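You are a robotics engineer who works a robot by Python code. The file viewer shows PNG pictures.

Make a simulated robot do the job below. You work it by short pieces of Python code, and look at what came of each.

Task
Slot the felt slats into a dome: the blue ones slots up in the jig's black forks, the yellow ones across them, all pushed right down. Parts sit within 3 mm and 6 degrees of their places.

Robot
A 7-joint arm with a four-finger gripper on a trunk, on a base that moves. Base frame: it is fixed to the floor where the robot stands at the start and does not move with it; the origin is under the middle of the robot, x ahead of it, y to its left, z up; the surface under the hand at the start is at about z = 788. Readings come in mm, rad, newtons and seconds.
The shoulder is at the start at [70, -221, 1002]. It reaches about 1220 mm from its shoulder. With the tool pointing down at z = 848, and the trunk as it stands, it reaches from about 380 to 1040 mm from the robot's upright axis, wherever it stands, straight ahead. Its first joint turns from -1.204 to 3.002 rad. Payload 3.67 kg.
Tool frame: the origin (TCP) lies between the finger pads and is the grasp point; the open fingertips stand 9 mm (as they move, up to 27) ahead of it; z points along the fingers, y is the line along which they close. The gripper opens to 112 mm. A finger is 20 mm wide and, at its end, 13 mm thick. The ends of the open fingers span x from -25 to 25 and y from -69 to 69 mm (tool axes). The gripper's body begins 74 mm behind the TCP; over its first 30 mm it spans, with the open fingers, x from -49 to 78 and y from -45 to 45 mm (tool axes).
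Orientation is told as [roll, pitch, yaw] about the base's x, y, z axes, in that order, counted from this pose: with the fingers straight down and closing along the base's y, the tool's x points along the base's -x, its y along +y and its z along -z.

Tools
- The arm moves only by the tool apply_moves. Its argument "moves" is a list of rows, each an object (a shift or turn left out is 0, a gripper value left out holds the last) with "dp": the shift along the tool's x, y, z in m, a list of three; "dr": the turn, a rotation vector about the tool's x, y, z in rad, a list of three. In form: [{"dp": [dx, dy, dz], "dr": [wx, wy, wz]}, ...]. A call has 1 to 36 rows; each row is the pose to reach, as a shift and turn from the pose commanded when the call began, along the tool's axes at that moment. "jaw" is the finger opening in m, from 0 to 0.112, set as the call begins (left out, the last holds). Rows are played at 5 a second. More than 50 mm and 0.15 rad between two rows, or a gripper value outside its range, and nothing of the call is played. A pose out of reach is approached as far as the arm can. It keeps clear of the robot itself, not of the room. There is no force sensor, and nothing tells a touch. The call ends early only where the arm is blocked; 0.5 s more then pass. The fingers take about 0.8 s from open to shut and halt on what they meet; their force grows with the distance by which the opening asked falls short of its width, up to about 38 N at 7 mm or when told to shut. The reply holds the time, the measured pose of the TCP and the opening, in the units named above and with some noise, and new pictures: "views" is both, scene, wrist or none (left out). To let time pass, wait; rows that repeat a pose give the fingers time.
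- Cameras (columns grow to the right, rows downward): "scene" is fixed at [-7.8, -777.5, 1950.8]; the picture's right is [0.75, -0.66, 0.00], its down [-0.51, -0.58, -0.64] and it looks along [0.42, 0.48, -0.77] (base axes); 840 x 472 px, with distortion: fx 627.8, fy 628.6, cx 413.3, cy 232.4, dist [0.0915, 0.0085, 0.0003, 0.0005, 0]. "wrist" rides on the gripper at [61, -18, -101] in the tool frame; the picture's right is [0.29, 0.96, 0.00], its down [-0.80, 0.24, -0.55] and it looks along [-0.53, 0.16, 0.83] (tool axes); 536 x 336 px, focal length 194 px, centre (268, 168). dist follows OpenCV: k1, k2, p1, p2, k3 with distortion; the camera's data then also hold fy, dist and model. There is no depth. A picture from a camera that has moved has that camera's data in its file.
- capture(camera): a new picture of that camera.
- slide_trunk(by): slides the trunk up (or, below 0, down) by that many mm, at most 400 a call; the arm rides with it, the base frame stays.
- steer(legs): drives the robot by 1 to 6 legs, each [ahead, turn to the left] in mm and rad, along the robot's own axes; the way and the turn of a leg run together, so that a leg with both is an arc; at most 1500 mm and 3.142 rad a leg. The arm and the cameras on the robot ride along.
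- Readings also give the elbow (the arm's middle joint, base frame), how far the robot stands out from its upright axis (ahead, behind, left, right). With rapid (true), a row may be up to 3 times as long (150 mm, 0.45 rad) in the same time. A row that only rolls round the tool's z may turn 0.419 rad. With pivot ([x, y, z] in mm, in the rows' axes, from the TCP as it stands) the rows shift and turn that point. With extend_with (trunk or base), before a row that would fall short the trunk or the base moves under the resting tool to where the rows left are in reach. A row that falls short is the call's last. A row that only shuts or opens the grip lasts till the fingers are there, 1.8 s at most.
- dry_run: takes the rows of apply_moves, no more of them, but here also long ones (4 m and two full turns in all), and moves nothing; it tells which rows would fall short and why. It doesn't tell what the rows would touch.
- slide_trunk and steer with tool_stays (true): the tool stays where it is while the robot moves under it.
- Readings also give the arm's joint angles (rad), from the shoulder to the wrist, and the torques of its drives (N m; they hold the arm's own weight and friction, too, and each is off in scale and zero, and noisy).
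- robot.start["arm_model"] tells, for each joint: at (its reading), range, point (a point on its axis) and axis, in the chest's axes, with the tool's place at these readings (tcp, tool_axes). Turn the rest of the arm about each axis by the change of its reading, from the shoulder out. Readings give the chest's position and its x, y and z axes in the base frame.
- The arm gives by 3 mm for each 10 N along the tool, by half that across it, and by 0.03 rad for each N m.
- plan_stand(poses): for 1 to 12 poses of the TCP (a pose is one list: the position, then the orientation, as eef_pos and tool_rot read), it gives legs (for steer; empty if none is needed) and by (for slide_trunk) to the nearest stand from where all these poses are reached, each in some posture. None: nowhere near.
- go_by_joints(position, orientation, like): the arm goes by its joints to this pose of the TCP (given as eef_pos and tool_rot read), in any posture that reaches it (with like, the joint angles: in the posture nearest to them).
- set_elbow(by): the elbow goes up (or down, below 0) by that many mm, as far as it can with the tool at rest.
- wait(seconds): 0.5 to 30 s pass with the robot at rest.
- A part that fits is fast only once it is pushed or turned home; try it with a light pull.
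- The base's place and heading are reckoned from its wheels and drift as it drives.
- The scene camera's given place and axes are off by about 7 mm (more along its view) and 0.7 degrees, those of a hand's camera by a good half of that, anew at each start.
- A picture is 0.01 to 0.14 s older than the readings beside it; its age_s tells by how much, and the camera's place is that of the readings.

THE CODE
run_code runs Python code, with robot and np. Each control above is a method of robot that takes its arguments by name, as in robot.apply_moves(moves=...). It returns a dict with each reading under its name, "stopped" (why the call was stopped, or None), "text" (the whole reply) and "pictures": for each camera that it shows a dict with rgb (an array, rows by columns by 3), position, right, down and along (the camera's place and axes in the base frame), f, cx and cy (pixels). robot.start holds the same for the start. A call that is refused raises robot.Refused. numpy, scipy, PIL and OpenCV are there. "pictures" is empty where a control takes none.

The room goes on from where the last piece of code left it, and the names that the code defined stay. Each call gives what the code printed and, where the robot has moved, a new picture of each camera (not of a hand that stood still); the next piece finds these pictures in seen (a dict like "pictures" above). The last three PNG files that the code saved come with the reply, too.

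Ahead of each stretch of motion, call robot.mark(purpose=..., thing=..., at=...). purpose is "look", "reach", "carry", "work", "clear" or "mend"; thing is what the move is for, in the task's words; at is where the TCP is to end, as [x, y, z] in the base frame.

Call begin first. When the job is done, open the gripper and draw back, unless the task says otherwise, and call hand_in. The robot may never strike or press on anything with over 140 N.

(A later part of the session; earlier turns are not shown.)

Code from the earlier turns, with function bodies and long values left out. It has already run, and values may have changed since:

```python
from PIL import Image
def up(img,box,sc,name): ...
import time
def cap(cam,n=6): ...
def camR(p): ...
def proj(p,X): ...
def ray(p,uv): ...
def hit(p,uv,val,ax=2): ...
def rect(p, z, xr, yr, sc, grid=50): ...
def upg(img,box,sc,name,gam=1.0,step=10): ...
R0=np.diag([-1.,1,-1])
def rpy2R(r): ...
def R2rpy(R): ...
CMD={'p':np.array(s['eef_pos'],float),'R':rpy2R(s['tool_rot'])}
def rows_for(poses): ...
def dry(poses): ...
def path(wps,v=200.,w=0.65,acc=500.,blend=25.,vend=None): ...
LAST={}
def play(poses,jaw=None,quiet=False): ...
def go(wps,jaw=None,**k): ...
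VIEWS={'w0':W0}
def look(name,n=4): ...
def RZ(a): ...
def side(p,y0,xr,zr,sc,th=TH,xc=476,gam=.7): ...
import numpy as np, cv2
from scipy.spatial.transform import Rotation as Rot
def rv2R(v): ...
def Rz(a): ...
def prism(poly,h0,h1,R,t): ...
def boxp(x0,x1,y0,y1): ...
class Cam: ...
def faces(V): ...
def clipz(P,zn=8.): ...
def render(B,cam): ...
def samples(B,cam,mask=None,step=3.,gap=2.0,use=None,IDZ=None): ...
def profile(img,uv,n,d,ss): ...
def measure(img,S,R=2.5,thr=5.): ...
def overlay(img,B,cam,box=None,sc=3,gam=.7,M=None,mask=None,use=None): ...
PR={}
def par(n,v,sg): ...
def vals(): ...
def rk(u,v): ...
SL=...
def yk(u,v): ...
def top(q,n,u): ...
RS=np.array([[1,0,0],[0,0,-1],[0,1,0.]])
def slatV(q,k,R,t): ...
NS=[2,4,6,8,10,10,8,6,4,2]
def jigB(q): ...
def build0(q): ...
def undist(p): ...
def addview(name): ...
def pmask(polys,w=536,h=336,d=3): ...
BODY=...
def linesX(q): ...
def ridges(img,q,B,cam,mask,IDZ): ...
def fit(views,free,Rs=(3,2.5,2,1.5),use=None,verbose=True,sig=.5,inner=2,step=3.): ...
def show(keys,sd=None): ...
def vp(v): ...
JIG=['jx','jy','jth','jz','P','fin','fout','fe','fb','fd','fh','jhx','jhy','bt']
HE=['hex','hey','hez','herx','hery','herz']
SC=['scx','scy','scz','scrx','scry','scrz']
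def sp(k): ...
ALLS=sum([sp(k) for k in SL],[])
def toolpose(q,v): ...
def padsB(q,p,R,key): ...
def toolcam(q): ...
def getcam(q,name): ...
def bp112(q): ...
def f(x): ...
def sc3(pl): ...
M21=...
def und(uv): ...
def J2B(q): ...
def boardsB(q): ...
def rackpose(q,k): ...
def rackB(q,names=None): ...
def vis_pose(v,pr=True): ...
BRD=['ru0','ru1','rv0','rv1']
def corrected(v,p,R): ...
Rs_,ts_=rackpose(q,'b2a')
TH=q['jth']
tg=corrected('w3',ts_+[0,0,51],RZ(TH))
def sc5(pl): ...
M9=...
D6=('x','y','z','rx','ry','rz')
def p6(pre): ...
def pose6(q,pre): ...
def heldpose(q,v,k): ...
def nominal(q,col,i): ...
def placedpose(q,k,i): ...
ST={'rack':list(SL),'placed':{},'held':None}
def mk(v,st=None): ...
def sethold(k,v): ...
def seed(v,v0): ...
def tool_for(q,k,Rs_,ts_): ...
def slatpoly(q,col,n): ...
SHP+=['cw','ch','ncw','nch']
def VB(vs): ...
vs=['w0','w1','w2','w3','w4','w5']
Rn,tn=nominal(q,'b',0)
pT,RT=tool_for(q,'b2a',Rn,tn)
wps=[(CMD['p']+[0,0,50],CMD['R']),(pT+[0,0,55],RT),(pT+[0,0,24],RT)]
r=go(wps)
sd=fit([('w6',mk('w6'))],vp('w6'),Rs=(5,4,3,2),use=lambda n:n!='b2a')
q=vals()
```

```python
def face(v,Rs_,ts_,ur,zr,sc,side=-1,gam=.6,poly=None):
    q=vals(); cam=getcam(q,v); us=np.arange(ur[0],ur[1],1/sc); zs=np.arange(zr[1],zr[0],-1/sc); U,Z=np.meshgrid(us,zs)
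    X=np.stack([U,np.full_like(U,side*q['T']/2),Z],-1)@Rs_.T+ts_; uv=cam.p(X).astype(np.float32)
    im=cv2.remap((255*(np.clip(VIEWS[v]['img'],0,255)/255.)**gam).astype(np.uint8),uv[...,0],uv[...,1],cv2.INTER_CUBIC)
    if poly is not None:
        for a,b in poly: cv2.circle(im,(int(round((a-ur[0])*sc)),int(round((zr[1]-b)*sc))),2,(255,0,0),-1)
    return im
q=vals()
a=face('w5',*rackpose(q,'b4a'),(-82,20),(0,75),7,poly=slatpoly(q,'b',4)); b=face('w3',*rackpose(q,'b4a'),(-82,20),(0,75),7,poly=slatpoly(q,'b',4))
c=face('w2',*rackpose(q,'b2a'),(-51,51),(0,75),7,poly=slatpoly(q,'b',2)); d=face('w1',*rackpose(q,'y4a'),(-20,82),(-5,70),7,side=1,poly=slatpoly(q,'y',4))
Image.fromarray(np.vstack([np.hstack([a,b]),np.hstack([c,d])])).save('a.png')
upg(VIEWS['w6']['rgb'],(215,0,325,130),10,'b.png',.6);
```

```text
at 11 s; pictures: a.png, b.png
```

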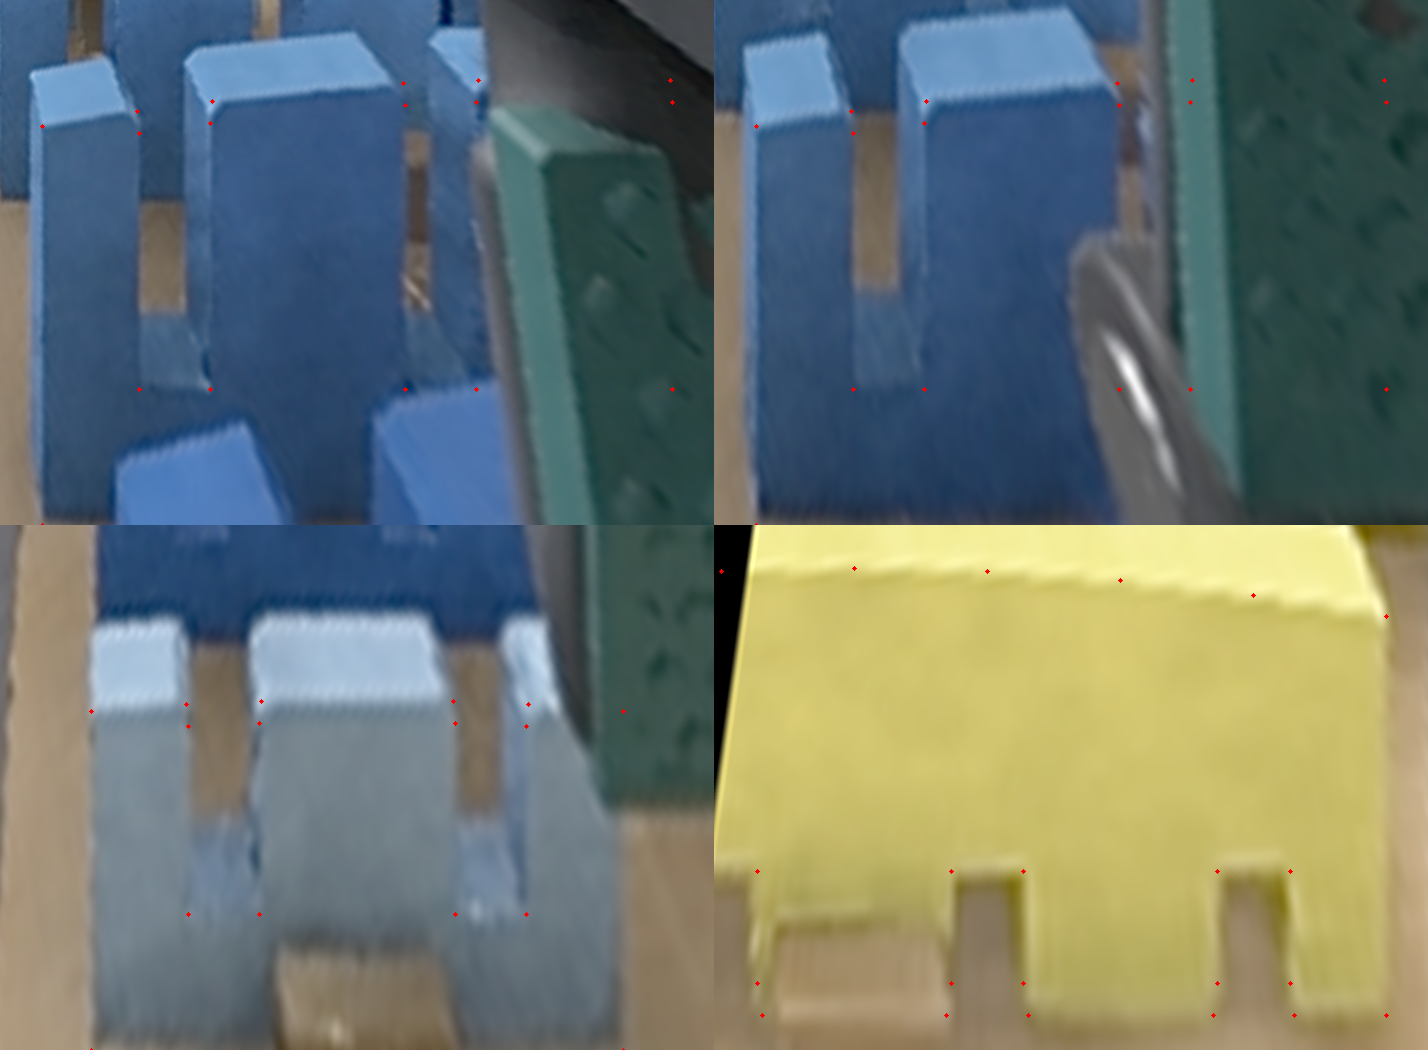

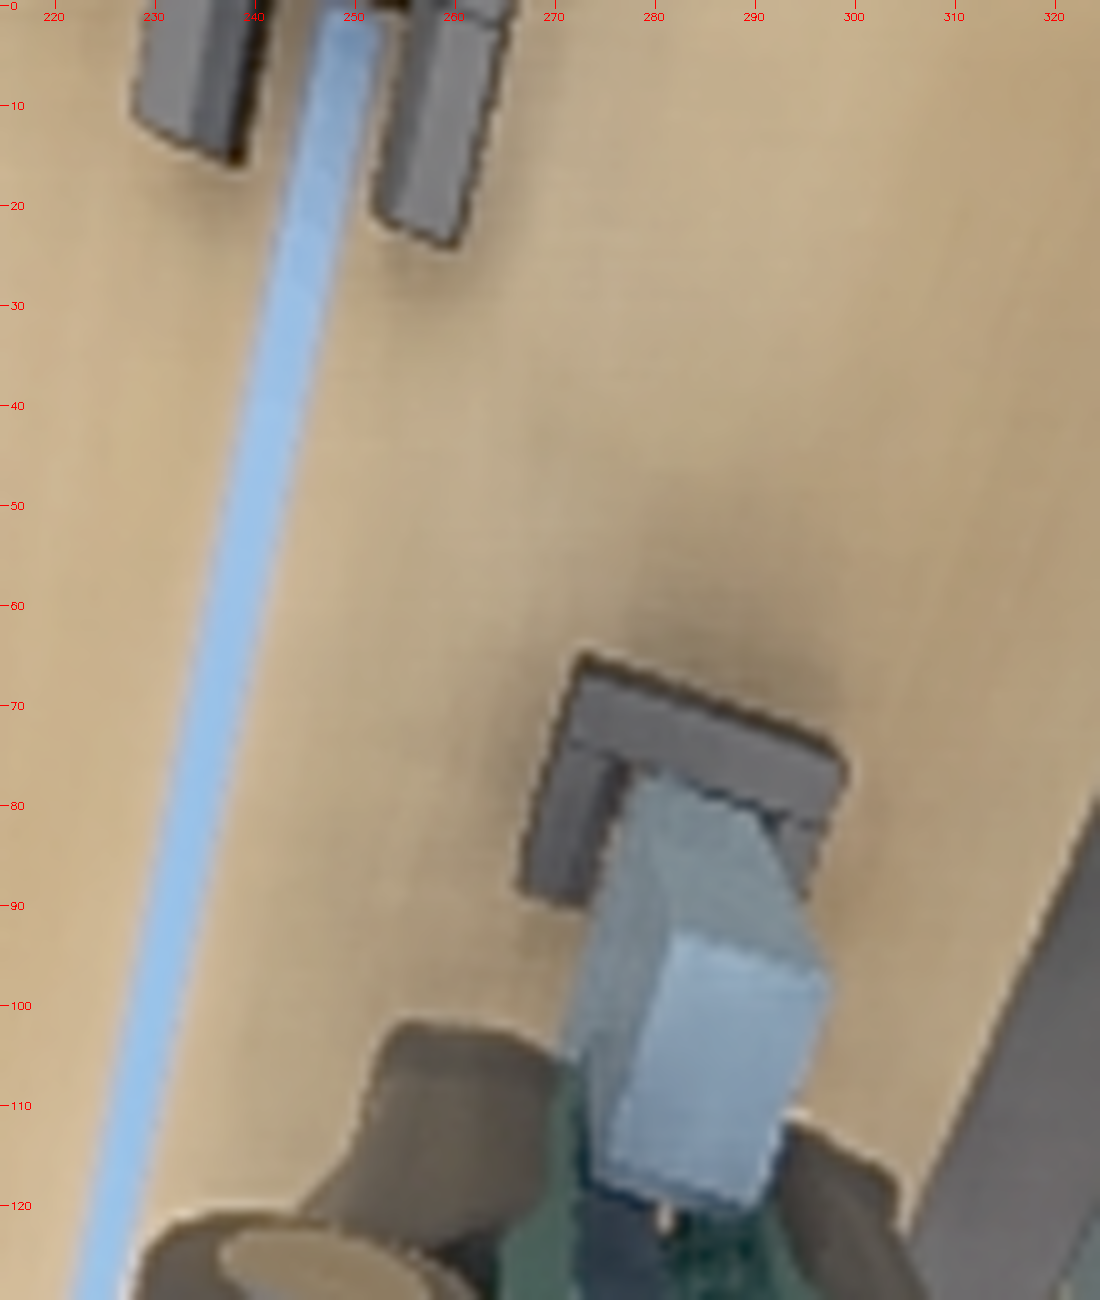

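```python
par('fc',2,1); par('fch',3,1.5); par('cw',1.4,.3); par('ch',2,.7); par('ncw',1.2,.4); par('nch',2,.7); JIG+=['fc','fch']
def jigB(q):
    B={}; R=Rz(q['jth']); t=np.array([q['jx'],q['jy'],q['jz']])
    B['jig']=prism(boxp(-q['jhx'],q['jhx'],-q['jhy'],q['jhy']),-q['bt'],0,R,t)
    i_,o_,h=q['fin'],q['fout'],q['fh']; pr=np.array([(i_,0),(o_,0),(o_,h),(i_+q['fc'],h),(i_,h-q['fch'])]); RR=R@RS
    for i,n in enumerate(NS):
        e=(n-1)/2*q['P']+q['fe']; x=(i-4.5)*q['P']
        for sg in (1,-1):
            nm='f%d%s'%(i,'+-'[sg<0]); B[nm]=prism(np.array(boxp(-o_,o_,e,e+q['fb']))*sg+[x,0],0,h,R,t)
            for s2 in (1,-1): B[nm+'lr'[s2<0]]=prism(pr*[s2,1]+[x,0],*sorted([-sg*e,-sg*(e-q['fd'])]),RR,t)
    return B
PR['fin'][0]=4.9
vs=['w0','w1','w2','w3','w4','w5','w6']
sd=fit(VB(vs+['s0','s2']),SHP+ALLS+JIG+BRD+HE+SC+sum([vp(v) for v in vs],[])+p6('Hb2a')+['wf','wcx','wcy'],Rs=(2,1.5,1.5)); show(JIG+HE+['wf','wcx','wcy'],sd); show(SHP+BRD,sd); show(p6('Hb2a'),sd)
for v in vs[1:]: vis_pose(v)
def slat_err(v,k,i):
    q=vals(); Rs_,ts_=heldpose(q,v,k); Rn,tn=nominal(q,k[0],i); t=Rn.T@(ts_-tn); rv=Rot.from_matrix(Rn.T@Rs_).as_rotvec(); L=SL[k][0]*19
    print('slat in target frame: along %.2f across %.2f up %.2f | roll %.1f pitch %.1f yaw %.1f mrad | ends across %.2f %.2f, ends up %.1f %.1f'%(*t,*(rv*1000),t[1]-L*rv[2],t[1]+L*rv[2],t[2]+L*rv[1],t[2]-L*rv[1])); return t,rv
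slat_err('w6','b2a',0)
q=vals(); Image.fromarray(overlay(VIEWS['w6']['img'],VIEWS['w6']['bf'](q),getcam(q,'w6'),box=(200,0,330,220),sc=6,mask=M9)).save('b.png')
```

```text
fit [('w0', 1598, 0.11), ('w1', 1501, 0.1), ('w2', 1494, 0.1), ('w3', 1160, 0.12), ('w4', 1257, 0.12), ('w5', 1261, 0.14), ('w6', 660, 0.12), ('s0', 1637, 0.13), ('s2', 1768, 0.12)]
jx=630.38(0.4)  jy=-62.81(0.4)  jth=-0.02984(0.001)  jz=786.45(0.5)  P=38.08(0.01)  fin=5.058(0.05)  fout=10.83(0.03)  fe=19.95(0.05)  fb=4.546(0.06)  fd=11.56(0.07)  fh=13.78(0.05)  jhx=205.34(0.06)  jhy=205.09(0.05)  fc=2.04(0.08)  fch=1.685(0.1)  hex=-0.503(0.3)  hey=2.011(0.4)  hez=1.505(0.4)  herx=-0.002824(0.001)  hery=-0.0001736(0.001)  herz=0.002351(0.001)  wf=-0.0001404(0.0009)  wcx=-0.3434(0.08)  wcy=-0.6657(0.2)
T=8.975(0.03)  E=18.95(0.03)  sw=5.036(0.02)  hs=19.55(0.1)  H0=84.65(0.1)  ka=34.31(0.1)  kb=0.101(0.3)  nw=5.191(0.1)  hn=20.58(0.2)  bz=0.2395(0.08)  yz=0.27(0.08)  hl=11.87(0.09)  hw=6.707(0.1)  hh=15.28(0.1)  hg=1.127(0.1)  cw=1.741(0.05)  ch=2.168(0.08)  ncw=1.186(0.4)  nch=1.657(0.4)  ru0=-210.28(0.07)  ru1=310.05(0.3)  rv0=222.14(0.06)  rv1=445.90(0.1)
Hb2ax=-0.8601(0.3)  Hb2ay=0.001653(0.4)  Hb2az=-51.59(0.4)  Hb2arx=0.0019(0.006)  Hb2ary=0.00287(0.002)  Hb2arz=-0.004658(0.003)
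w1 vis [ 534.43 -122.29 1004.15] [ 0.7  2.3 -9. ] | vis-cmd [-0.57 -2.29 -0.85] [ 0.7  2.3 -0.3] | vis-read [-0.87 -0.99  0.15] [-1.3  0.3  0. ]
w2 vis [498.71  44.25 955.11] [ -5.3  -3.4 -18.6] | vis-cmd [-1.29 -0.75  0.11] [-5.3 -3.3 -1.3] | vis-read [-0.29 -1.85  0.01] [-3.2  1.7 -0.7]
w3 vis [480.34 190.72 879.01] [  0.3   2.3 -27. ] | vis-cmd [-0.75  0.24 -0.99] [0.4 2.3 3.7] | vis-read [-1.06 -0.78 -0.39] [ 0.4  1.3 -1. ]
w4 vis [481.56 188.63 838.48] [ -3.   -3.8 -36.5] | vis-cmd [-0.26 -0.61 -0.27] [-1.9 -0.9 -2.9] | vis-read [ 0.16 -2.07 -0.72] [-0.   0.2  0.5]
w5 vis [481.41 189.2  838.38] [ -3.5  -3.9 -36.2] | vis-cmd [-0.41 -0.04 -0.37] [-2.4 -1.  -2.5] | vis-read [-0.09 -1.6  -0.62] [-0.5  0.1  0.8]
w6 vis [459.4  -58.61 861.78] [  -5.2   -5.4 1549.6] | vis-cmd [-0.11 -1.53 -0.63] [2.6 1.  1.1] | vis-read [ 0.3  -2.11  0.18] [-1.5  1.8 -0.4]
slat in target frame: along -1.48 across -0.63 up 23.74 | roll -3.3 pitch -2.6 yaw 4.0 mrad | ends across -0.78 -0.48, ends up 23.6 23.8
at 11 s; pictures: b.png
```

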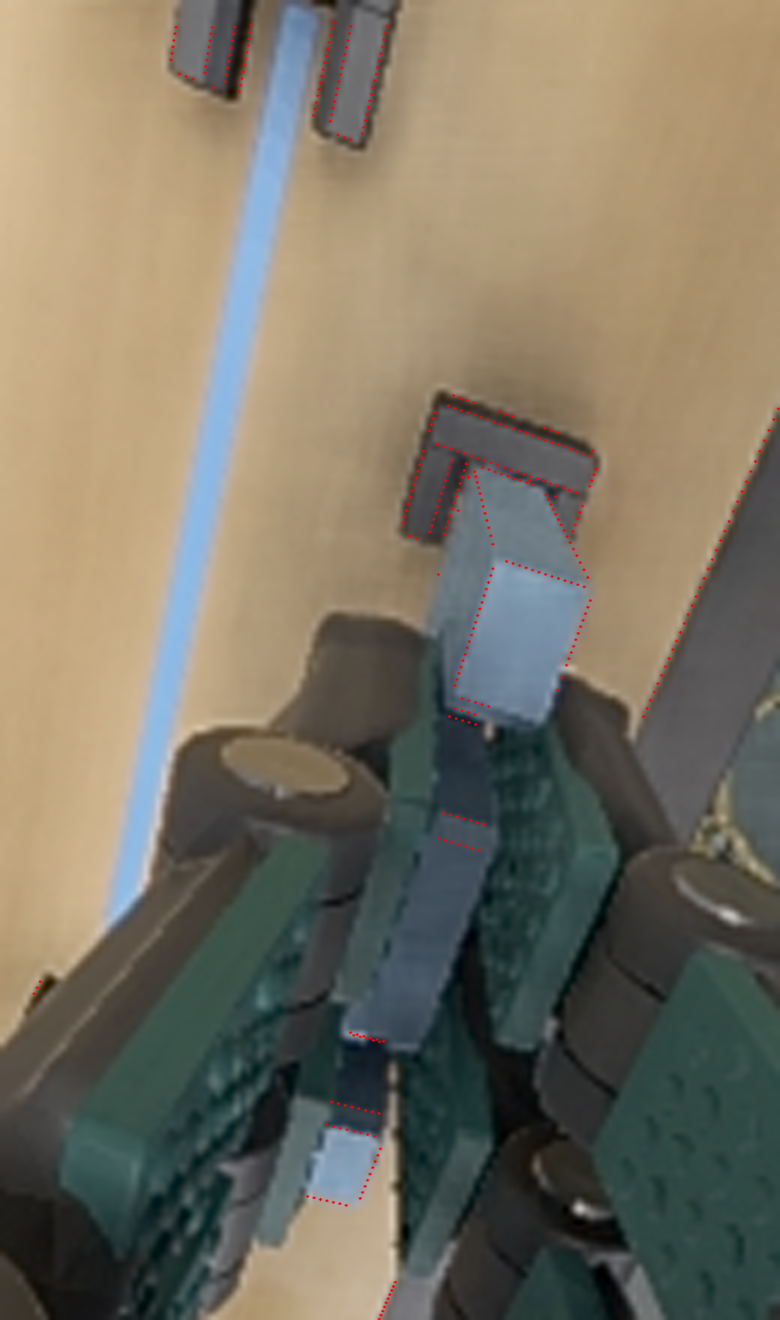

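```python
def aim(v,k,i,h,off=(0,0),rv=(0,0,0)):
    q=vals(); Rn,tn=nominal(q,k[0],i); return corrected(v,*tool_for(q,k,Rn@rv2R(rv),tn+Rn@[off[0],off[1],h]))
NV=[7]
def shot(mask,seedv=None,hold=True,extra=(),Rs=(4,3,2,1.5),n=4):
    v='w%d'%NV[0]; NV[0]+=1; look(v,n); addview(v); VIEWS[v]['mask']=mask; bf=mk(v); k=ST['held']
    for a in vp(v): PR[a][2]*=2.5
    fit([(v,bf)],vp(v),Rs=Rs,use=lambda n:n!=k,verbose=False)
    free=vp(v)+list(extra)+(p6('H'+k) if k and hold else [])
    VIEWS[v]['sd']=fit([(v,bf)],free,Rs=(2,1.5),step=2); vis_pose(v)
    if k and hold: show(p6('H'+k),VIEWS[v]['sd'])
    return v
def ov(v,name='a.png',box=None,sc=3,M=False,gam=.7):
    q=vals(); W=VIEWS[v]; im=overlay(W['img'],W['bf'](q),getcam(q,v),box=box,sc=sc,mask=W.get('mask'),M=W['M'] if M else None,gam=gam)
    if name: Image.fromarray(im).save(name)
    return im
r=go([aim('w6','b2a',0,16)],v=60)
v=shot(M9); slat_err(v,'b2a',0); ov(v,box=(200,0,330,220),sc=6); print(r['joint angles'],r['joint torques'])
```

```text
t 11.5 n2 pos [459.2, -55.6, 855.2] rot [-0.001, 0.0, 1.547] err [ 0.1 -0.1  0.5] [-0.  2.  2.] grip 9.1 stop None
fit [('w7', 852, 0.11)]
w7 vis [459.49 -56.6  854.93] [1.1000e+00 1.0000e+00 1.5485e+03] | vis-cmd [ 0.39 -1.15  0.27] [-1.2  4.1  4. ] | vis-read [ 0.29 -1.   -0.27] [-1.   2.1  1.5]
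Hb2ax=-0.8503(0.1)  Hb2ay=-0.1515(0.3)  Hb2az=-51.59(0.2)  Hb2arx=-0.001559(0.005)  Hb2ary=0.003317(0.002)  Hb2arz=-0.00117(0.003)
slat in target frame: along 0.21 across -0.49 up 16.90 | roll -0.5 pitch 4.4 yaw 6.4 mrad | ends across -0.73 -0.25, ends up 17.1 16.7
[2.515, 0.443, 0.791, 2.405, -1.063, -0.859, -0.124] [27.26, -3.24, 10.15, -8.05, -0.18, 0.21, 0.02]
at 12 s; pictures: scene, wrist, a.png
```

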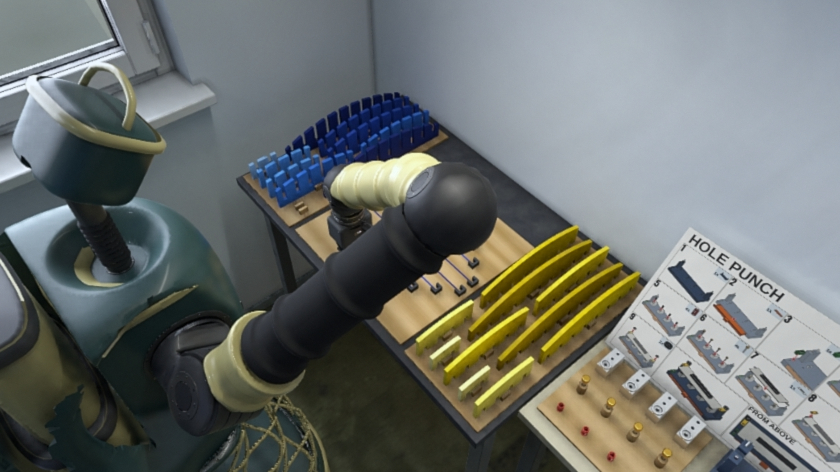

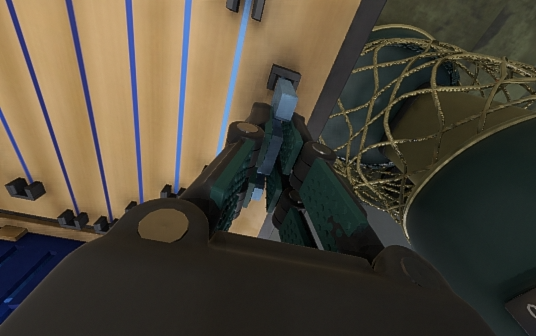

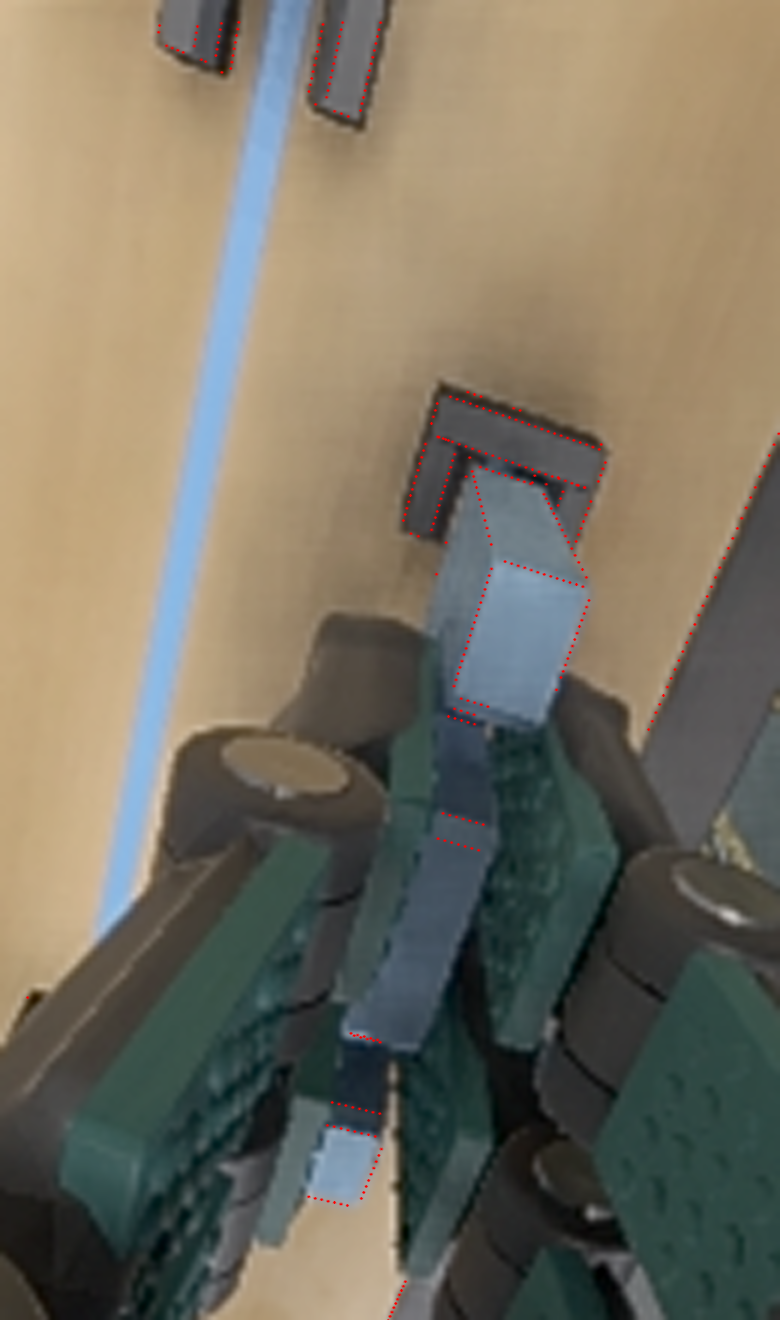

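```python
r=go([aim(v,'b2a',0,-1.2)],v=40)
v=shot(M9); slat_err(v,'b2a',0); ov(v,box=(200,0,330,220),sc=6); print(r['joint angles'],r['joint torques'])
```

```text
t 12.5 n3 pos [459.2, -55.7, 838.7] rot [-0.007, -0.003, 1.54] err [0.6 0.2 2.1] [-2. -4.  2.] grip 9.1 stop None
fit [('w8', 728, 0.12)]
w8 vis [459.03 -57.81 839.01] [  -1.8   -4.6 1540.6] | vis-cmd [ 0.39 -1.94  2.43] [-0.1  0.7  2.4] | vis-read [-0.17 -2.11  0.31] [1.7 5.2 0.6]
Hb2ax=-0.778(0.2)  Hb2ay=-0.1235(0.3)  Hb2az=-51.62(0.2)  Hb2arx=-0.0005427(0.006)  Hb2ary=0.002481(0.003)  Hb2arz=-0.001374(0.003)
slat in target frame: along -0.65 across -0.17 up 0.94 | roll -2.3 pitch -2.1 yaw -1.7 mrad | ends across -0.10 -0.24, ends up 0.9 1.0
[2.505, 0.422, 0.763, 2.416, -1.107, -0.815, -0.087] [24.29, -2.77, 9.33, -5.93, 0.17, 0.62, -0.13]
at 12 s; pictures: scene, wrist, a.png
```

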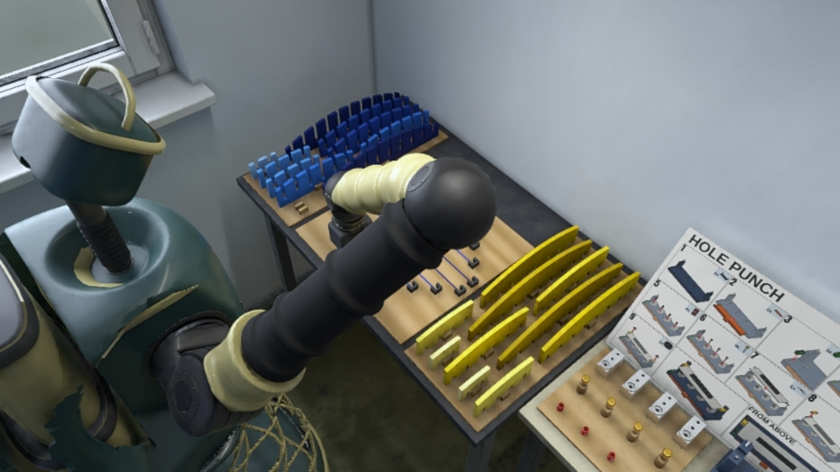

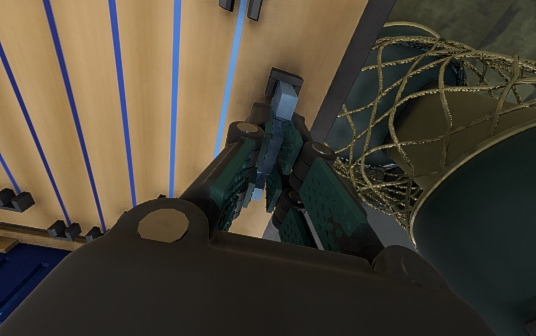

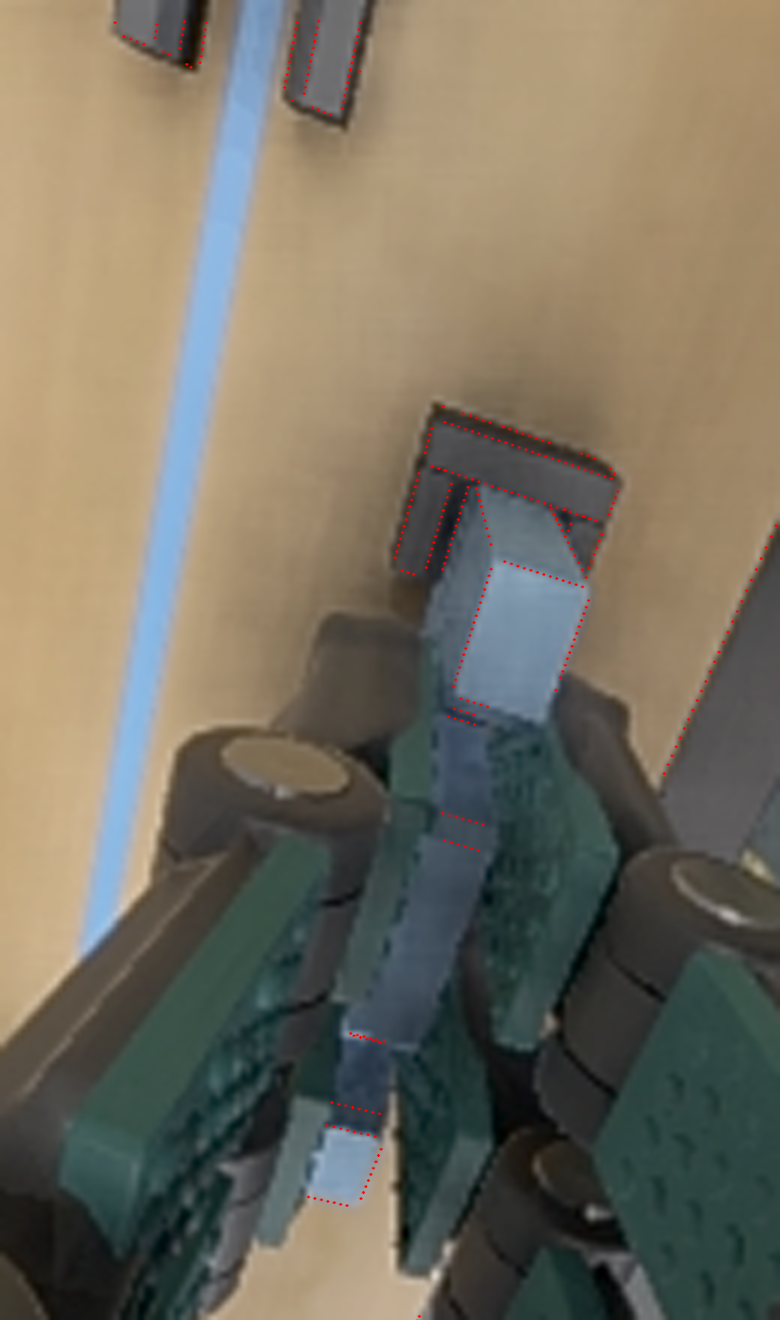

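```python
robot.mark(purpose='work',thing='shortest blue slat',at=[float(x) for x in CMD['p']-[0,0,1]])
r=go([(CMD['p']+[0,0.7,-3.5],CMD['R'])],v=40)
v=shot(M9); slat_err(v,'b2a',0); print(r['joint angles'],r['joint torques'])
```

```text
t 12.8 n1 pos [459.2, -55.4, 838.6] rot [-0.007, -0.003, 1.54] err [ 0.6 -0.2  5.5] [-2. -4.  2.] grip 9.1 stop None
fit [('w9', 708, 0.1)]
w9 vis [458.8  -57.47 838.96] [  -5.1   -2.8 1539.7] | vis-cmd [ 0.16 -2.3   5.89] [-2.  -2.6  1.5] | vis-read [-0.4  -2.07  0.36] [-0.2  1.9 -0.3]
Hb2ax=-0.8004(0.2)  Hb2ay=-0.08857(0.3)  Hb2az=-51.57(0.2)  Hb2arx=0.0005827(0.006)  Hb2ary=0.00257(0.003)  Hb2arz=-0.0007897(0.003)
slat in target frame: along -0.43 across -0.07 up 0.94 | roll -4.5 pitch -0.2 yaw -2.1 mrad | ends across 0.01 -0.15, ends up 0.9 0.9
[2.503, 0.421, 0.763, 2.414, -1.105, -0.815, -0.087] [22.24, -5.85, 8.74, -4.67, -0.13, 1.45, -0.01]
at 13 s; pictures: scene, wrist
```

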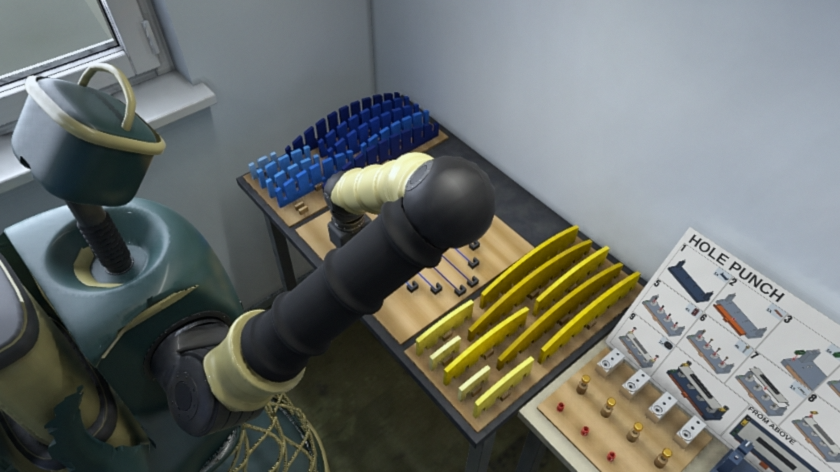

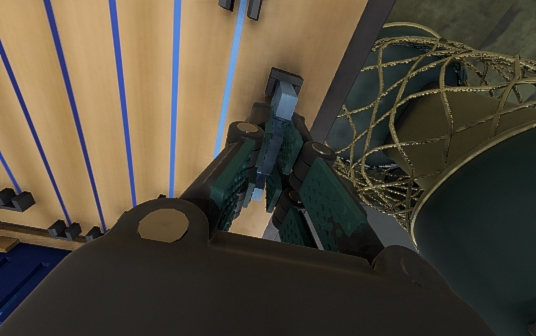

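```python
def setplaced(k,i,v):
    t,rv=slat_err(v,k,i)
    for n,val,mu,sg in zip(p6('Q'+k),[t[0],t[1],.5,0,0,rv[2]],[0,0,.5,0,0,0],[.8,.5,.5,.004,.002,.6/(19*SL[k][0])]): par(n,mu,sg); PR[n][0]=float(val)
    ST['held']=None; ST['placed'][k]=i
NAME={2:'2-slot',4:'4-slot',6:'6-slot',8:'8-slot',10:'10-slot'}
def thing(k): return NAME[SL[k][0]]+(' blue' if k[0]=='b' else ' yellow')+' slat'
def fl(p): return [float(x) for x in p]
def release(k,i,v,rise=40,jaw=21):
    pv,Rv=toolpose(vals(),v); setplaced(k,i,v)
    p0=CMD['p'].copy(); p0[2]=pv[2]-1.0; R=CMD['R']; keep=dict(CMD); CMD['p']=p0
    ps=path([(p0+[0,0,rise],R)],v=150); CMD.update(keep)
    robot.mark(purpose='clear',thing=thing(k),at=fl(p0+[0,0,rise]))
    return play([(p0,R),(p0,R)]+ps,jaw=jaw)
def hmap(q,skip=()):
    """points (x,y,top z) of everything that stands"""
    P=[]
    for k in SL:
        if k in skip or k==ST['held']: continue
        R,t=rackpose(q,k) if k in ST['rack'] else placedpose(q,k,ST['placed'][k]); n=SL[k][0]; u=np.linspace(-19*n,19*n,8*n+1)
        P.append(np.stack([u,0*u,top(q,n,u)],1)@R.T+t)
    return np.vstack(P)
from scipy.spatial import cKDTree
def clearance(poses,k=None,skip=(),rad=16):
    """least height of the fingertips / held slat over anything within rad of them, along the path"""
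    q=vals(); O=hmap(q,skip); T=cKDTree(O[:,:2]); out=[]; prev=(CMD['p'],CMD['R'])
    pts=[[x,y,-27] for x in (-25,0,25) for y in (-8,8)]
    if k:
        Rh,th=pose6(q,'H'+k); n=SL[k][0]; pts+=[Rh@[u,0,0]+th for u in np.linspace(-19*n,19*n,4*n+1)]
    pts=np.array(pts)
    for p,R in poses:
        m=999
        for s_ in (.25,.5,.75,1):
            X=(1-s_)*(pts@(prev[1]@R0).T+prev[0])+s_*(pts@(R@R0).T+p)
            for x,nb in zip(X,T.query_ball_point(X[:,:2],rad)):
                if nb: m=min(m,x[2]-O[nb,2].max())
        out.append(round(m)); prev=(p,R)
    return out
def arc(pT,RT,k=None,skip=(),margin=12,zmin=0,**kw):
    """lowest smooth arch from here to (pT,RT) that clears everything"""
    for z in np.arange(max(CMD['p'][2],pT[2]+25,zmin),1100,6):
        up=[(np.r_[CMD['p'][:2],z],CMD['R'])] if z>CMD['p'][2]+3 else []
        ps=path(up+[(np.r_[pT[:2],z],RT),(pT,RT)],blend=32,**kw)
        if min(clearance(ps,k,skip))>=margin: return ps
r=release('b2a',0,v)
v=shot(M21,extra=p6('Qb2a')); show(p6('Qb2a'),VIEWS[v]['sd']); ov(v,box=(200,0,330,220),sc=6)
def grasp_pose(k,depth=26):
    q=vals(); Rs_,ts_=rackpose(q,k); return ts_+[0,0,float(top(q,SL[k][0],0))-depth+26.8],Rs_@R0
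pT,RT=grasp_pose('b4a'); ps=arc(pT,RT,skip=('b4a',),vend=250); print(len(ps),[p.round(0).tolist() for p,R in ps],clearance(ps,skip=('b4a',))); print(dry(ps))
```

```text
slat in target frame: along -0.43 across -0.07 up 0.94 | roll -4.5 pitch -0.2 yaw -2.1 mrad | ends across 0.01 -0.15, ends up 0.9 0.9
t 14.3 n5 pos [459.9, -53.6, 879.5] rot [-0.003, -0.009, 1.539] err [1.3 1.6 1.5] [ 4. -1.  1.] grip 21.3 stop None
fit [('w10', 1055, 0.12)]
w10 vis [459.17 -55.56 878.9 ] [-7.0000e-01 -9.1000e+00  1.5393e+03] | vis-cmd [ 0.53 -0.39  0.94] [4.5 1.6 1.2] | vis-read [-0.73 -1.96 -0.6 ] [0.2 2.3 0.4]
Qb2ax=-0.3064(0.2)  Qb2ay=0.1545(0.2)  Qb2az=0.9035(0.3)  Qb2arx=-0.0008173(0.003)  Qb2ary=-0.0003055(0.002)  Qb2arz=-0.001347(0.003)
17 [[459.0, -55.0, 889.0], [462.0, -39.0, 902.0], [467.0, -13.0, 902.0], [472.0, 13.0, 902.0], [477.0, 39.0, 902.0], [481.0, 65.0, 902.0], [486.0, 91.0, 902.0], [491.0, 117.0, 902.0], [496.0, 143.0, 902.0], [501.0, 169.0, 902.0], [506.0, 195.0, 902.0], [511.0, 221.0, 902.0], [516.0, 247.0, 902.0], [520.0, 270.0, 895.0], [521.0, 274.0, 872.0], [521.0, 274.0, 857.0], [521.0, 274.0, 851.0]] [16, 27, 37, 38, 999, 999, 999, 999, 999, 999, 999, 14, 14, 14, 999, 999, 999]
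every row is in reach
at 14 s; pictures: scene, wrist, a.png
```

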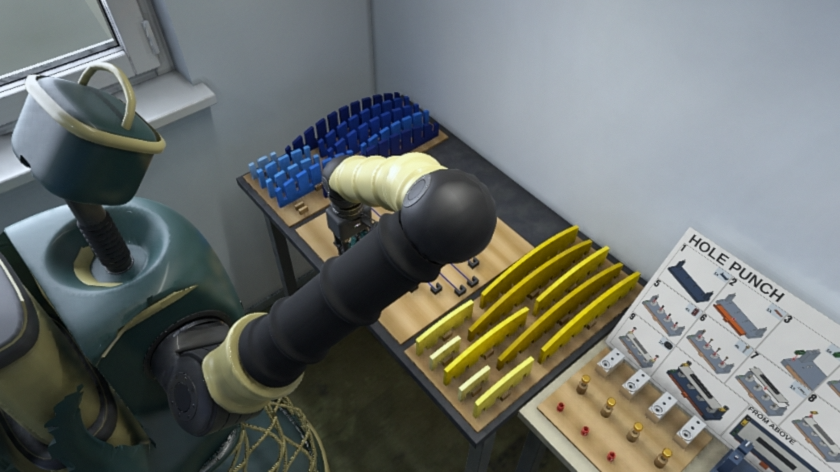

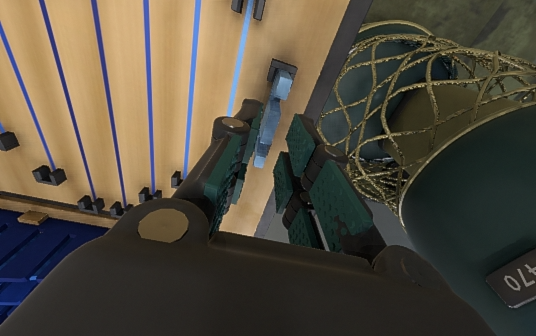

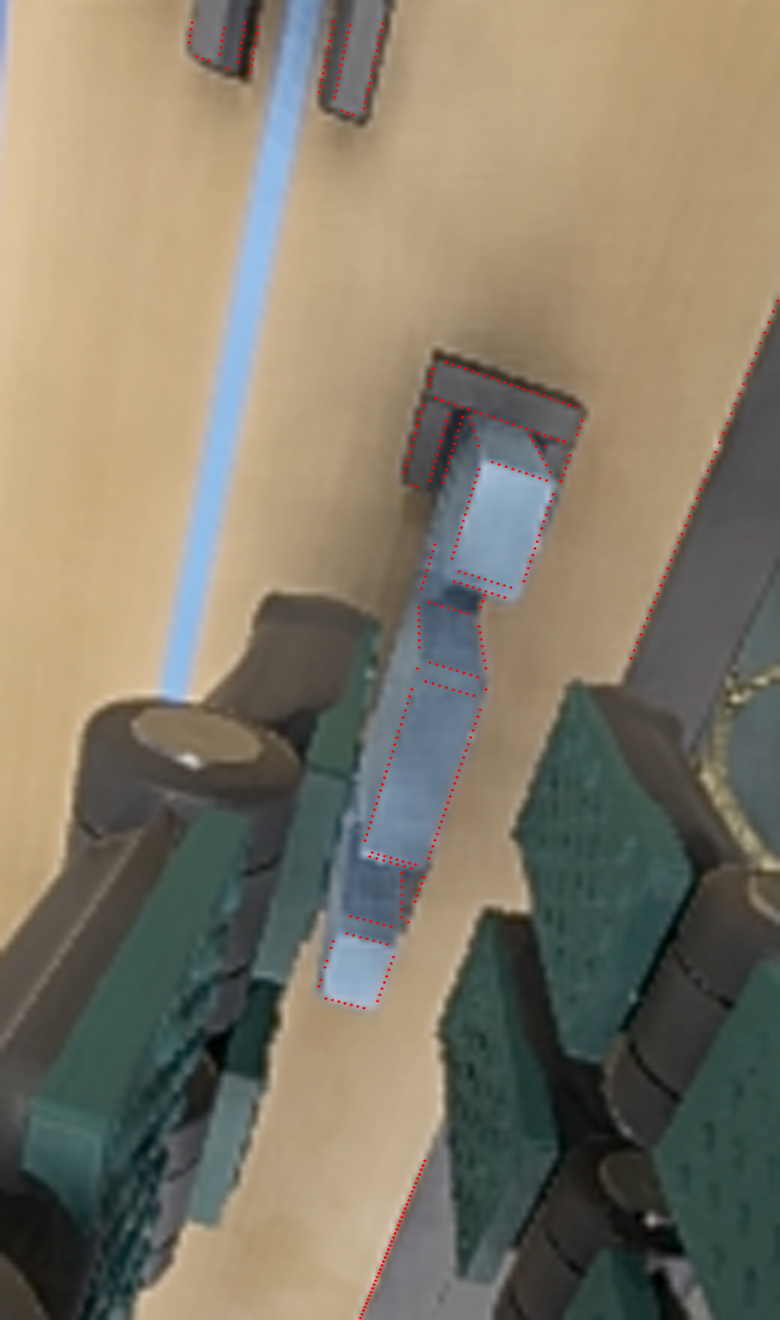

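```python
def reach(k,depth=26,jaw=None,off=0):
    pT,RT=grasp_pose(k,depth); pT=pT+RT@R0@[off,0,0]; ps=arc(pT,RT,skip=(k,),zmin=pT[2]+depth+36,vend=250)
    robot.mark(purpose='reach',thing=thing(k),at=fl(pT)); play(ps,jaw)
    v=shot(M21,extra=sp(k)); show(sp(k)); q=vals(); p,R=toolpose(q,v); Rs_,ts_=rackpose(q,k)
    print('slat in hand frame',((R@R0).T@(ts_-p)).round(2),(Rot.from_matrix((R@R0).T@Rs_).as_rotvec()*1000).round(1)); return v
v=reach('b4a'); ov(v); print(LAST['text'])
```

```text
t 18.1 n17 pos [521.7, 273.5, 851.6] rot [0.002, 0.004, -0.027] err [ 0.5 -0.6  0.3] [2. 4. 3.] grip 21.3 stop None
fit [('w11', 2035, 0.18)]
w11 vis [521.3  274.17 850.7 ] [  0.2   5.5 -27.3] | vis-cmd [ 0.06  0.05 -0.6 ] [0.4 5.5 3. ] | vis-read [-0.4   0.67 -0.9 ] [-1.7  1.5 -0.2]
b4ax=-119.25  b4ay=333.60  b4ath=-0.0003085
slat in hand frame [ 1.900e-01  1.000e-02 -6.401e+01] [-0.2 -5.5 -2.9]
t: 18.1
eef_pos: [521.7, 273.5, 851.6]
tool_rot: [0.002, 0.004, -0.027]
grip_width: 21.3
joint angles: [2.484, -0.239, 0.908, 1.813, -0.529, -0.806, 1.285]
joint torques: [30.21, 18.23, 8.19, -12.27, 0.03, 0.0, 0.03]
elbow: [391.3, -72.0, 1380.6]
joints allow a turn about the tool's z of: [0.0, -4.712]
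trunk travel left (down, up): [-450.0, 390.0]
robot x, y, heading: [-2.1, 4.4, -0.001]
stands out: [581.0, 280.0, 340.0, 303.0]
chest position: [0.2, -1.2, 1001.9]
chest axes: [[1.0, 0.0, -0.0003], [0.0, 1.0, 0.0002], [0.0003, -0.0002, 1.0]]
at 18 s; pictures: scene, wrist, a.png
```

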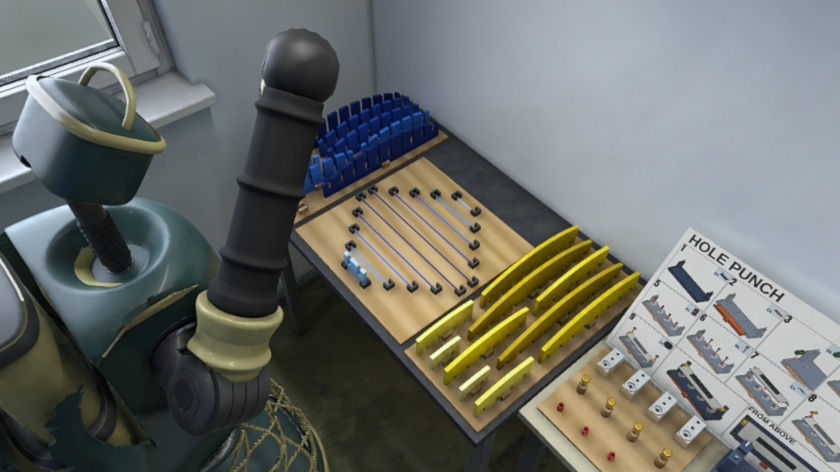

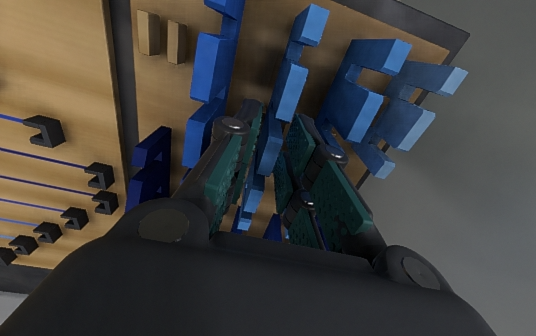

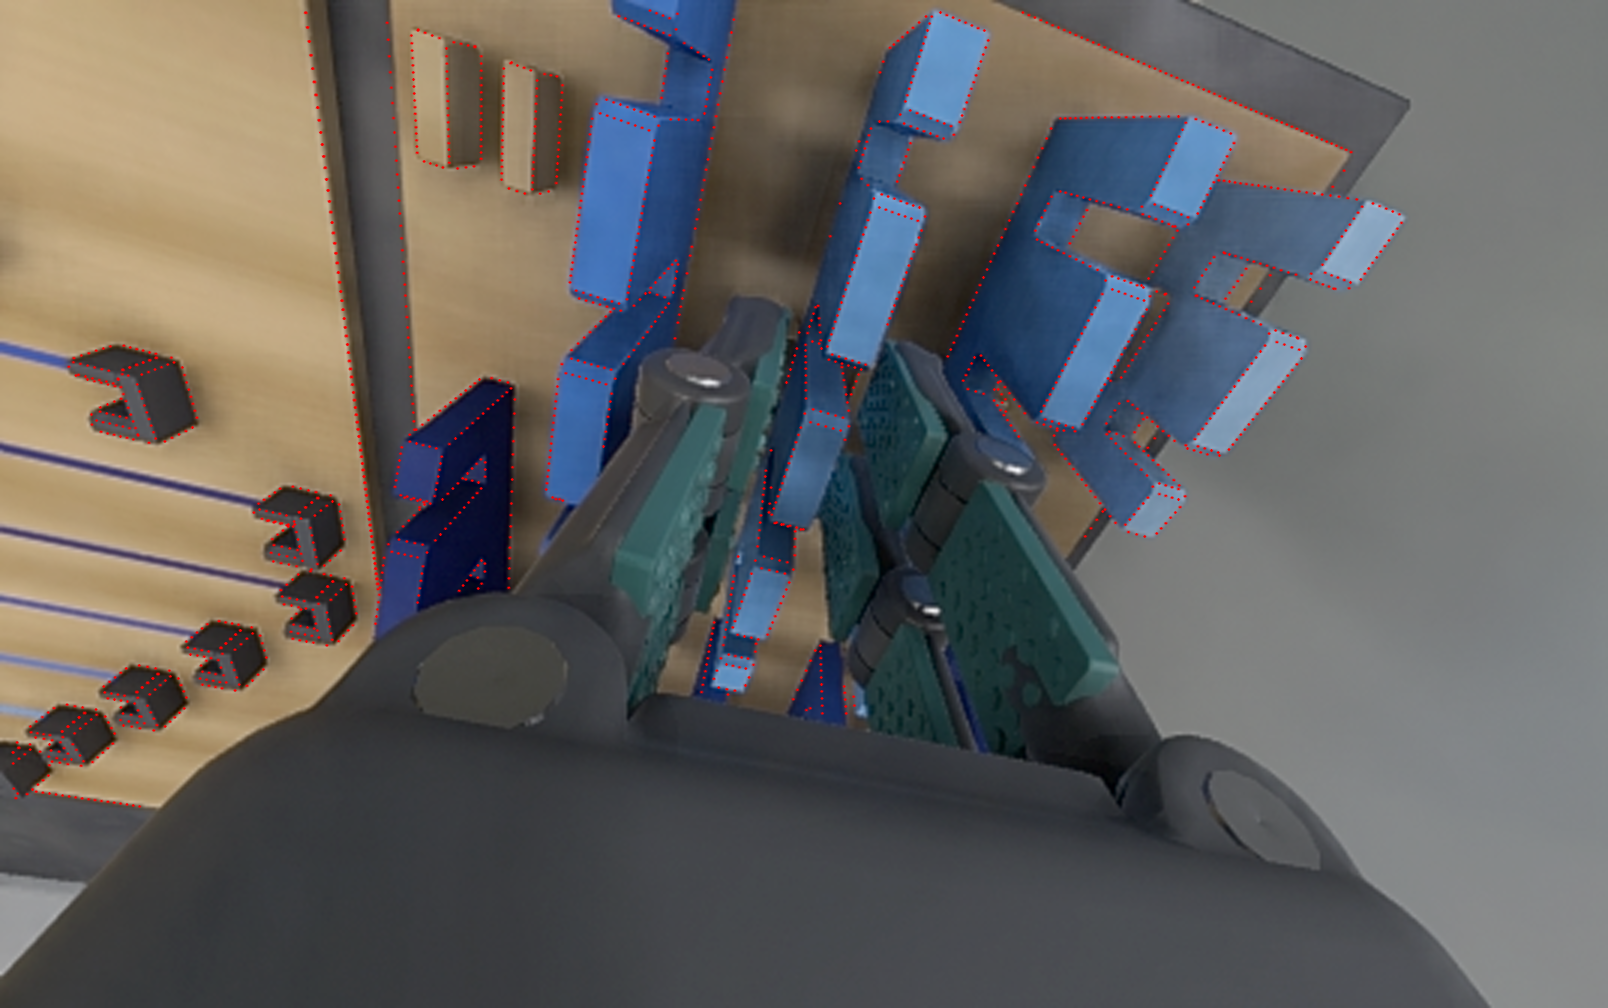

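```python
par('bt',6,1); par('rt',6,1); JIG.append('bt'); BRD.append('rt'); par('P',38,.002); par('lz',.2,.3)
def linesX(q):
    R=Rz(q['jth']); t=np.array([q['jx'],q['jy'],q['jz']+q['lz']]); out=[]
    for i,n in enumerate(NS):
        e=(n-1)/2*q['P']+5; out+=[[(i-4.5)*q['P'],-e,0],[(i-4.5)*q['P'],e,0]]
    return np.array(out)@R.T+t
for k in SL:
    n=SL[k][0]; row=int(round((abs(PR[k+'y'][1])-247.6)/43)); PR[k+'x'][1]=-157+(n-2)*19 if PR[k+'x'][1]<0 else 101+(10-n)*19; PR[k+'y'][1]=np.sign(PR[k+'y'][1])*(247+43*row)
for v_ in ('w0','w1','w2','w3','w4','w5','w6'):
    for a in vp(v_): PR[a][2]=1. if a[-2]=='_' else .002
vs=['w0','w1','w2','w3','w4','w6','w8','w10','w11']; t0=time.time()
sd=fit(VB(vs+['s0','s2']),SHP+ALLS+JIG+BRD+HE+SC+sum([vp(v_) for v_ in vs],[])+p6('Hb2a')+p6('Qb2a')+['wf','wcx','wcy','lz'],Rs=(2,1.5,1.5)); show(JIG+HE+['wf','wcx','wcy','lz'],sd); show(SHP+BRD,sd); show(p6('Hb2a')+p6('Qb2a'),sd); print(time.time()-t0)
print([(k,round(PR[k+'x'][0]-PR[k+'x'][1],2),round(PR[k+'y'][0]-PR[k+'y'][1],2)) for k in SL])
slat_err('w8','b2a',0)
def grip_carry(k,i,v,h=None):
    sethold(k,v); n=SL[k][0]
    robot.mark(purpose='reach',thing=thing(k),at=fl(CMD['p'])); r=play([(CMD['p'],CMD['R'])],jaw=0)
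    assert 6<r['grip_width']<11
    q=vals(); Rn,tn=nominal(q,k[0],i); pT,RT=tool_for(q,k,Rn,tn); h=h or 18+n*.2
    robot.mark(purpose='carry',thing=thing(k),at=fl(pT))
    ps=arc(pT+[0,0,h],RT,k=k,vend=250); t=dry(ps); print(len(ps),'top',max(p[2] for p,R in ps).round(),t); assert t.startswith('every row')
    play(ps); v=shot(M9); slat_err(v,k,i); return v
v=grip_carry('b4a',1,v); ov(v)
```

```text
fit [('w0', 1568, 0.11), ('w1', 1479, 0.1), ('w2', 1439, 0.1), ('w3', 970, 0.12), ('w4', 1046, 0.13), ('w6', 656, 0.11), ('w8', 554, 0.1), ('w10', 741, 0.11), ('w11', 1332, 0.15), ('s0', 1238, 0.14), ('s2', 1352, 0.12)]
jx=629.96(0.5)  jy=-62.30(0.5)  jth=-0.03046(0.002)  jz=786.90(0.6)  P=38.00(0.002)  fin=5.021(0.04)  fout=10.82(0.03)  fe=19.81(0.05)  fb=4.617(0.05)  fd=11.46(0.06)  fh=13.69(0.05)  jhx=204.68(0.04)  jhy=204.55(0.05)  fc=2.046(0.06)  fch=1.668(0.1)  bt=7.136(0.1)  hex=-0.4664(0.3)  hey=2.183(0.4)  hez=1.617(0.5)  herx=-0.002357(0.001)  hery=0.0002661(0.001)  herz=0.001772(0.002)  wf=-0.0003354(0.0009)  wcx=-0.4512(0.07)  wcy=-0.4574(0.1)  lz=0.0953(0.05)
T=8.911(0.02)  E=18.92(0.03)  sw=4.992(0.02)  hs=19.53(0.09)  H0=84.53(0.1)  ka=34.35(0.1)  kb=0.1803(0.2)  nw=5.142(0.1)  hn=20.52(0.2)  bz=0.06414(0.07)  yz=0.08222(0.1)  hl=11.80(0.06)  hw=6.415(0.07)  hh=15.48(0.09)  hg=1.311(0.05)  cw=1.851(0.04)  ch=2.109(0.08)  ncw=1.216(0.4)  nch=1.69(0.4)  ru0=-209.75(0.06)  ru1=309.64(0.3)  rv0=221.71(0.07)  rv1=444.01(0.1)  rt=6.162(0.1)
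Hb2ax=-0.7604(0.4)  Hb2ay=0.1121(0.4)  Hb2az=-51.61(0.4)  Hb2arx=0.002077(0.004)  Hb2ary=0.002781(0.003)  Hb2arz=-0.001564(0.003)  Qb2ax=-0.151(0.2)  Qb2ay=0.0937(0.2)  Qb2az=0.5036(0.4)  Qb2arx=-0.0005138(0.004)  Qb2ary=-7.978e-05(0.002)  Qb2arz=-0.002325(0.004)
28.335657835006714
[('b2a', 0.12, np.float64(-0.02)), ('b10a', 0.19, np.float64(0.37)), ('b6a', 0.16, np.float64(0.08)), ('b6b', -0.06, np.float64(0.03)), ('b4a', 0.12, np.float64(-0.02)), ('b8a', 0.02, np.float64(0.04)), ('b4b', 0.1, np.float64(-0.14)), ('b8b', 0.09, np.float64(-0.02)), ('b2b', 0.03, np.float64(-0.18)), ('b10b', -0.3, np.float64(-0.3)), ('y4a', -0.04, np.float64(-0.03)), ('y8a', 0.03, np.float64(-0.22)), ('y2a', 0.06, np.float64(0.08)), ('y10a', 0.06, np.float64(0.0)), ('y6a', -0.05, np.float64(-0.03)), ('y6b', 0.09, np.float64(-0.1)), ('y2b', -0.03, np.float64(-0.03)), ('y10b', 0.03, np.float64(-0.05)), ('y4b', 0.1, np.float64(-0.04)), ('y8b', 0.09, np.float64(-0.03))]
slat in target frame: along -0.54 across -0.05 up 0.31 | roll -0.8 pitch -1.4 yaw -1.3 mrad | ends across -0.00 -0.10, ends up 0.3 0.4
hold before closing [  0.3    0.09 -63.93] [ 0.1 -6.1 -3.4]
t 18.6 n1 pos [521.6, 273.7, 851.3] rot [0.002, 0.004, -0.027] err [ 0.4 -0.4 -0. ] [2. 4. 3.] grip 9.1 stop None
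18 top 937.0 every row is in reach
t 22.7 n18 pos [497.6, -59.7, 869.0] rot [-0.001, 0.005, 1.541] err [ 0.6 -1.5 -0.6] [ 1. -1.  1.] grip 9.1 stop None
fit [('w12', 1116, 0.12)]
w12 vis [497.87 -59.62 869.66] [2.0000e-01 5.6000e+00 1.5419e+03] | vis-cmd [ 0.84 -1.45  0.03] [0.4 0.2 1.5] | vis-read [0.27 0.08 0.66] [-0.6  1.3  0.9]
Hb4ax=0.2897(0.09)  Hb4ay=-0.2963(0.1)  Hb4az=-63.82(0.1)  Hb4arx=-0.009819(0.002)  Hb4ary=-0.005916(0.002)  Hb4arz=-0.003098(0.0009)
slat in target frame: along -1.41 across -1.17 up 18.93 | roll -9.6 pitch -0.3 yaw -1.5 mrad | ends across -1.05 -1.28, ends up 18.9 19.0
at 23 s; pictures: scene, wrist, a.png
```

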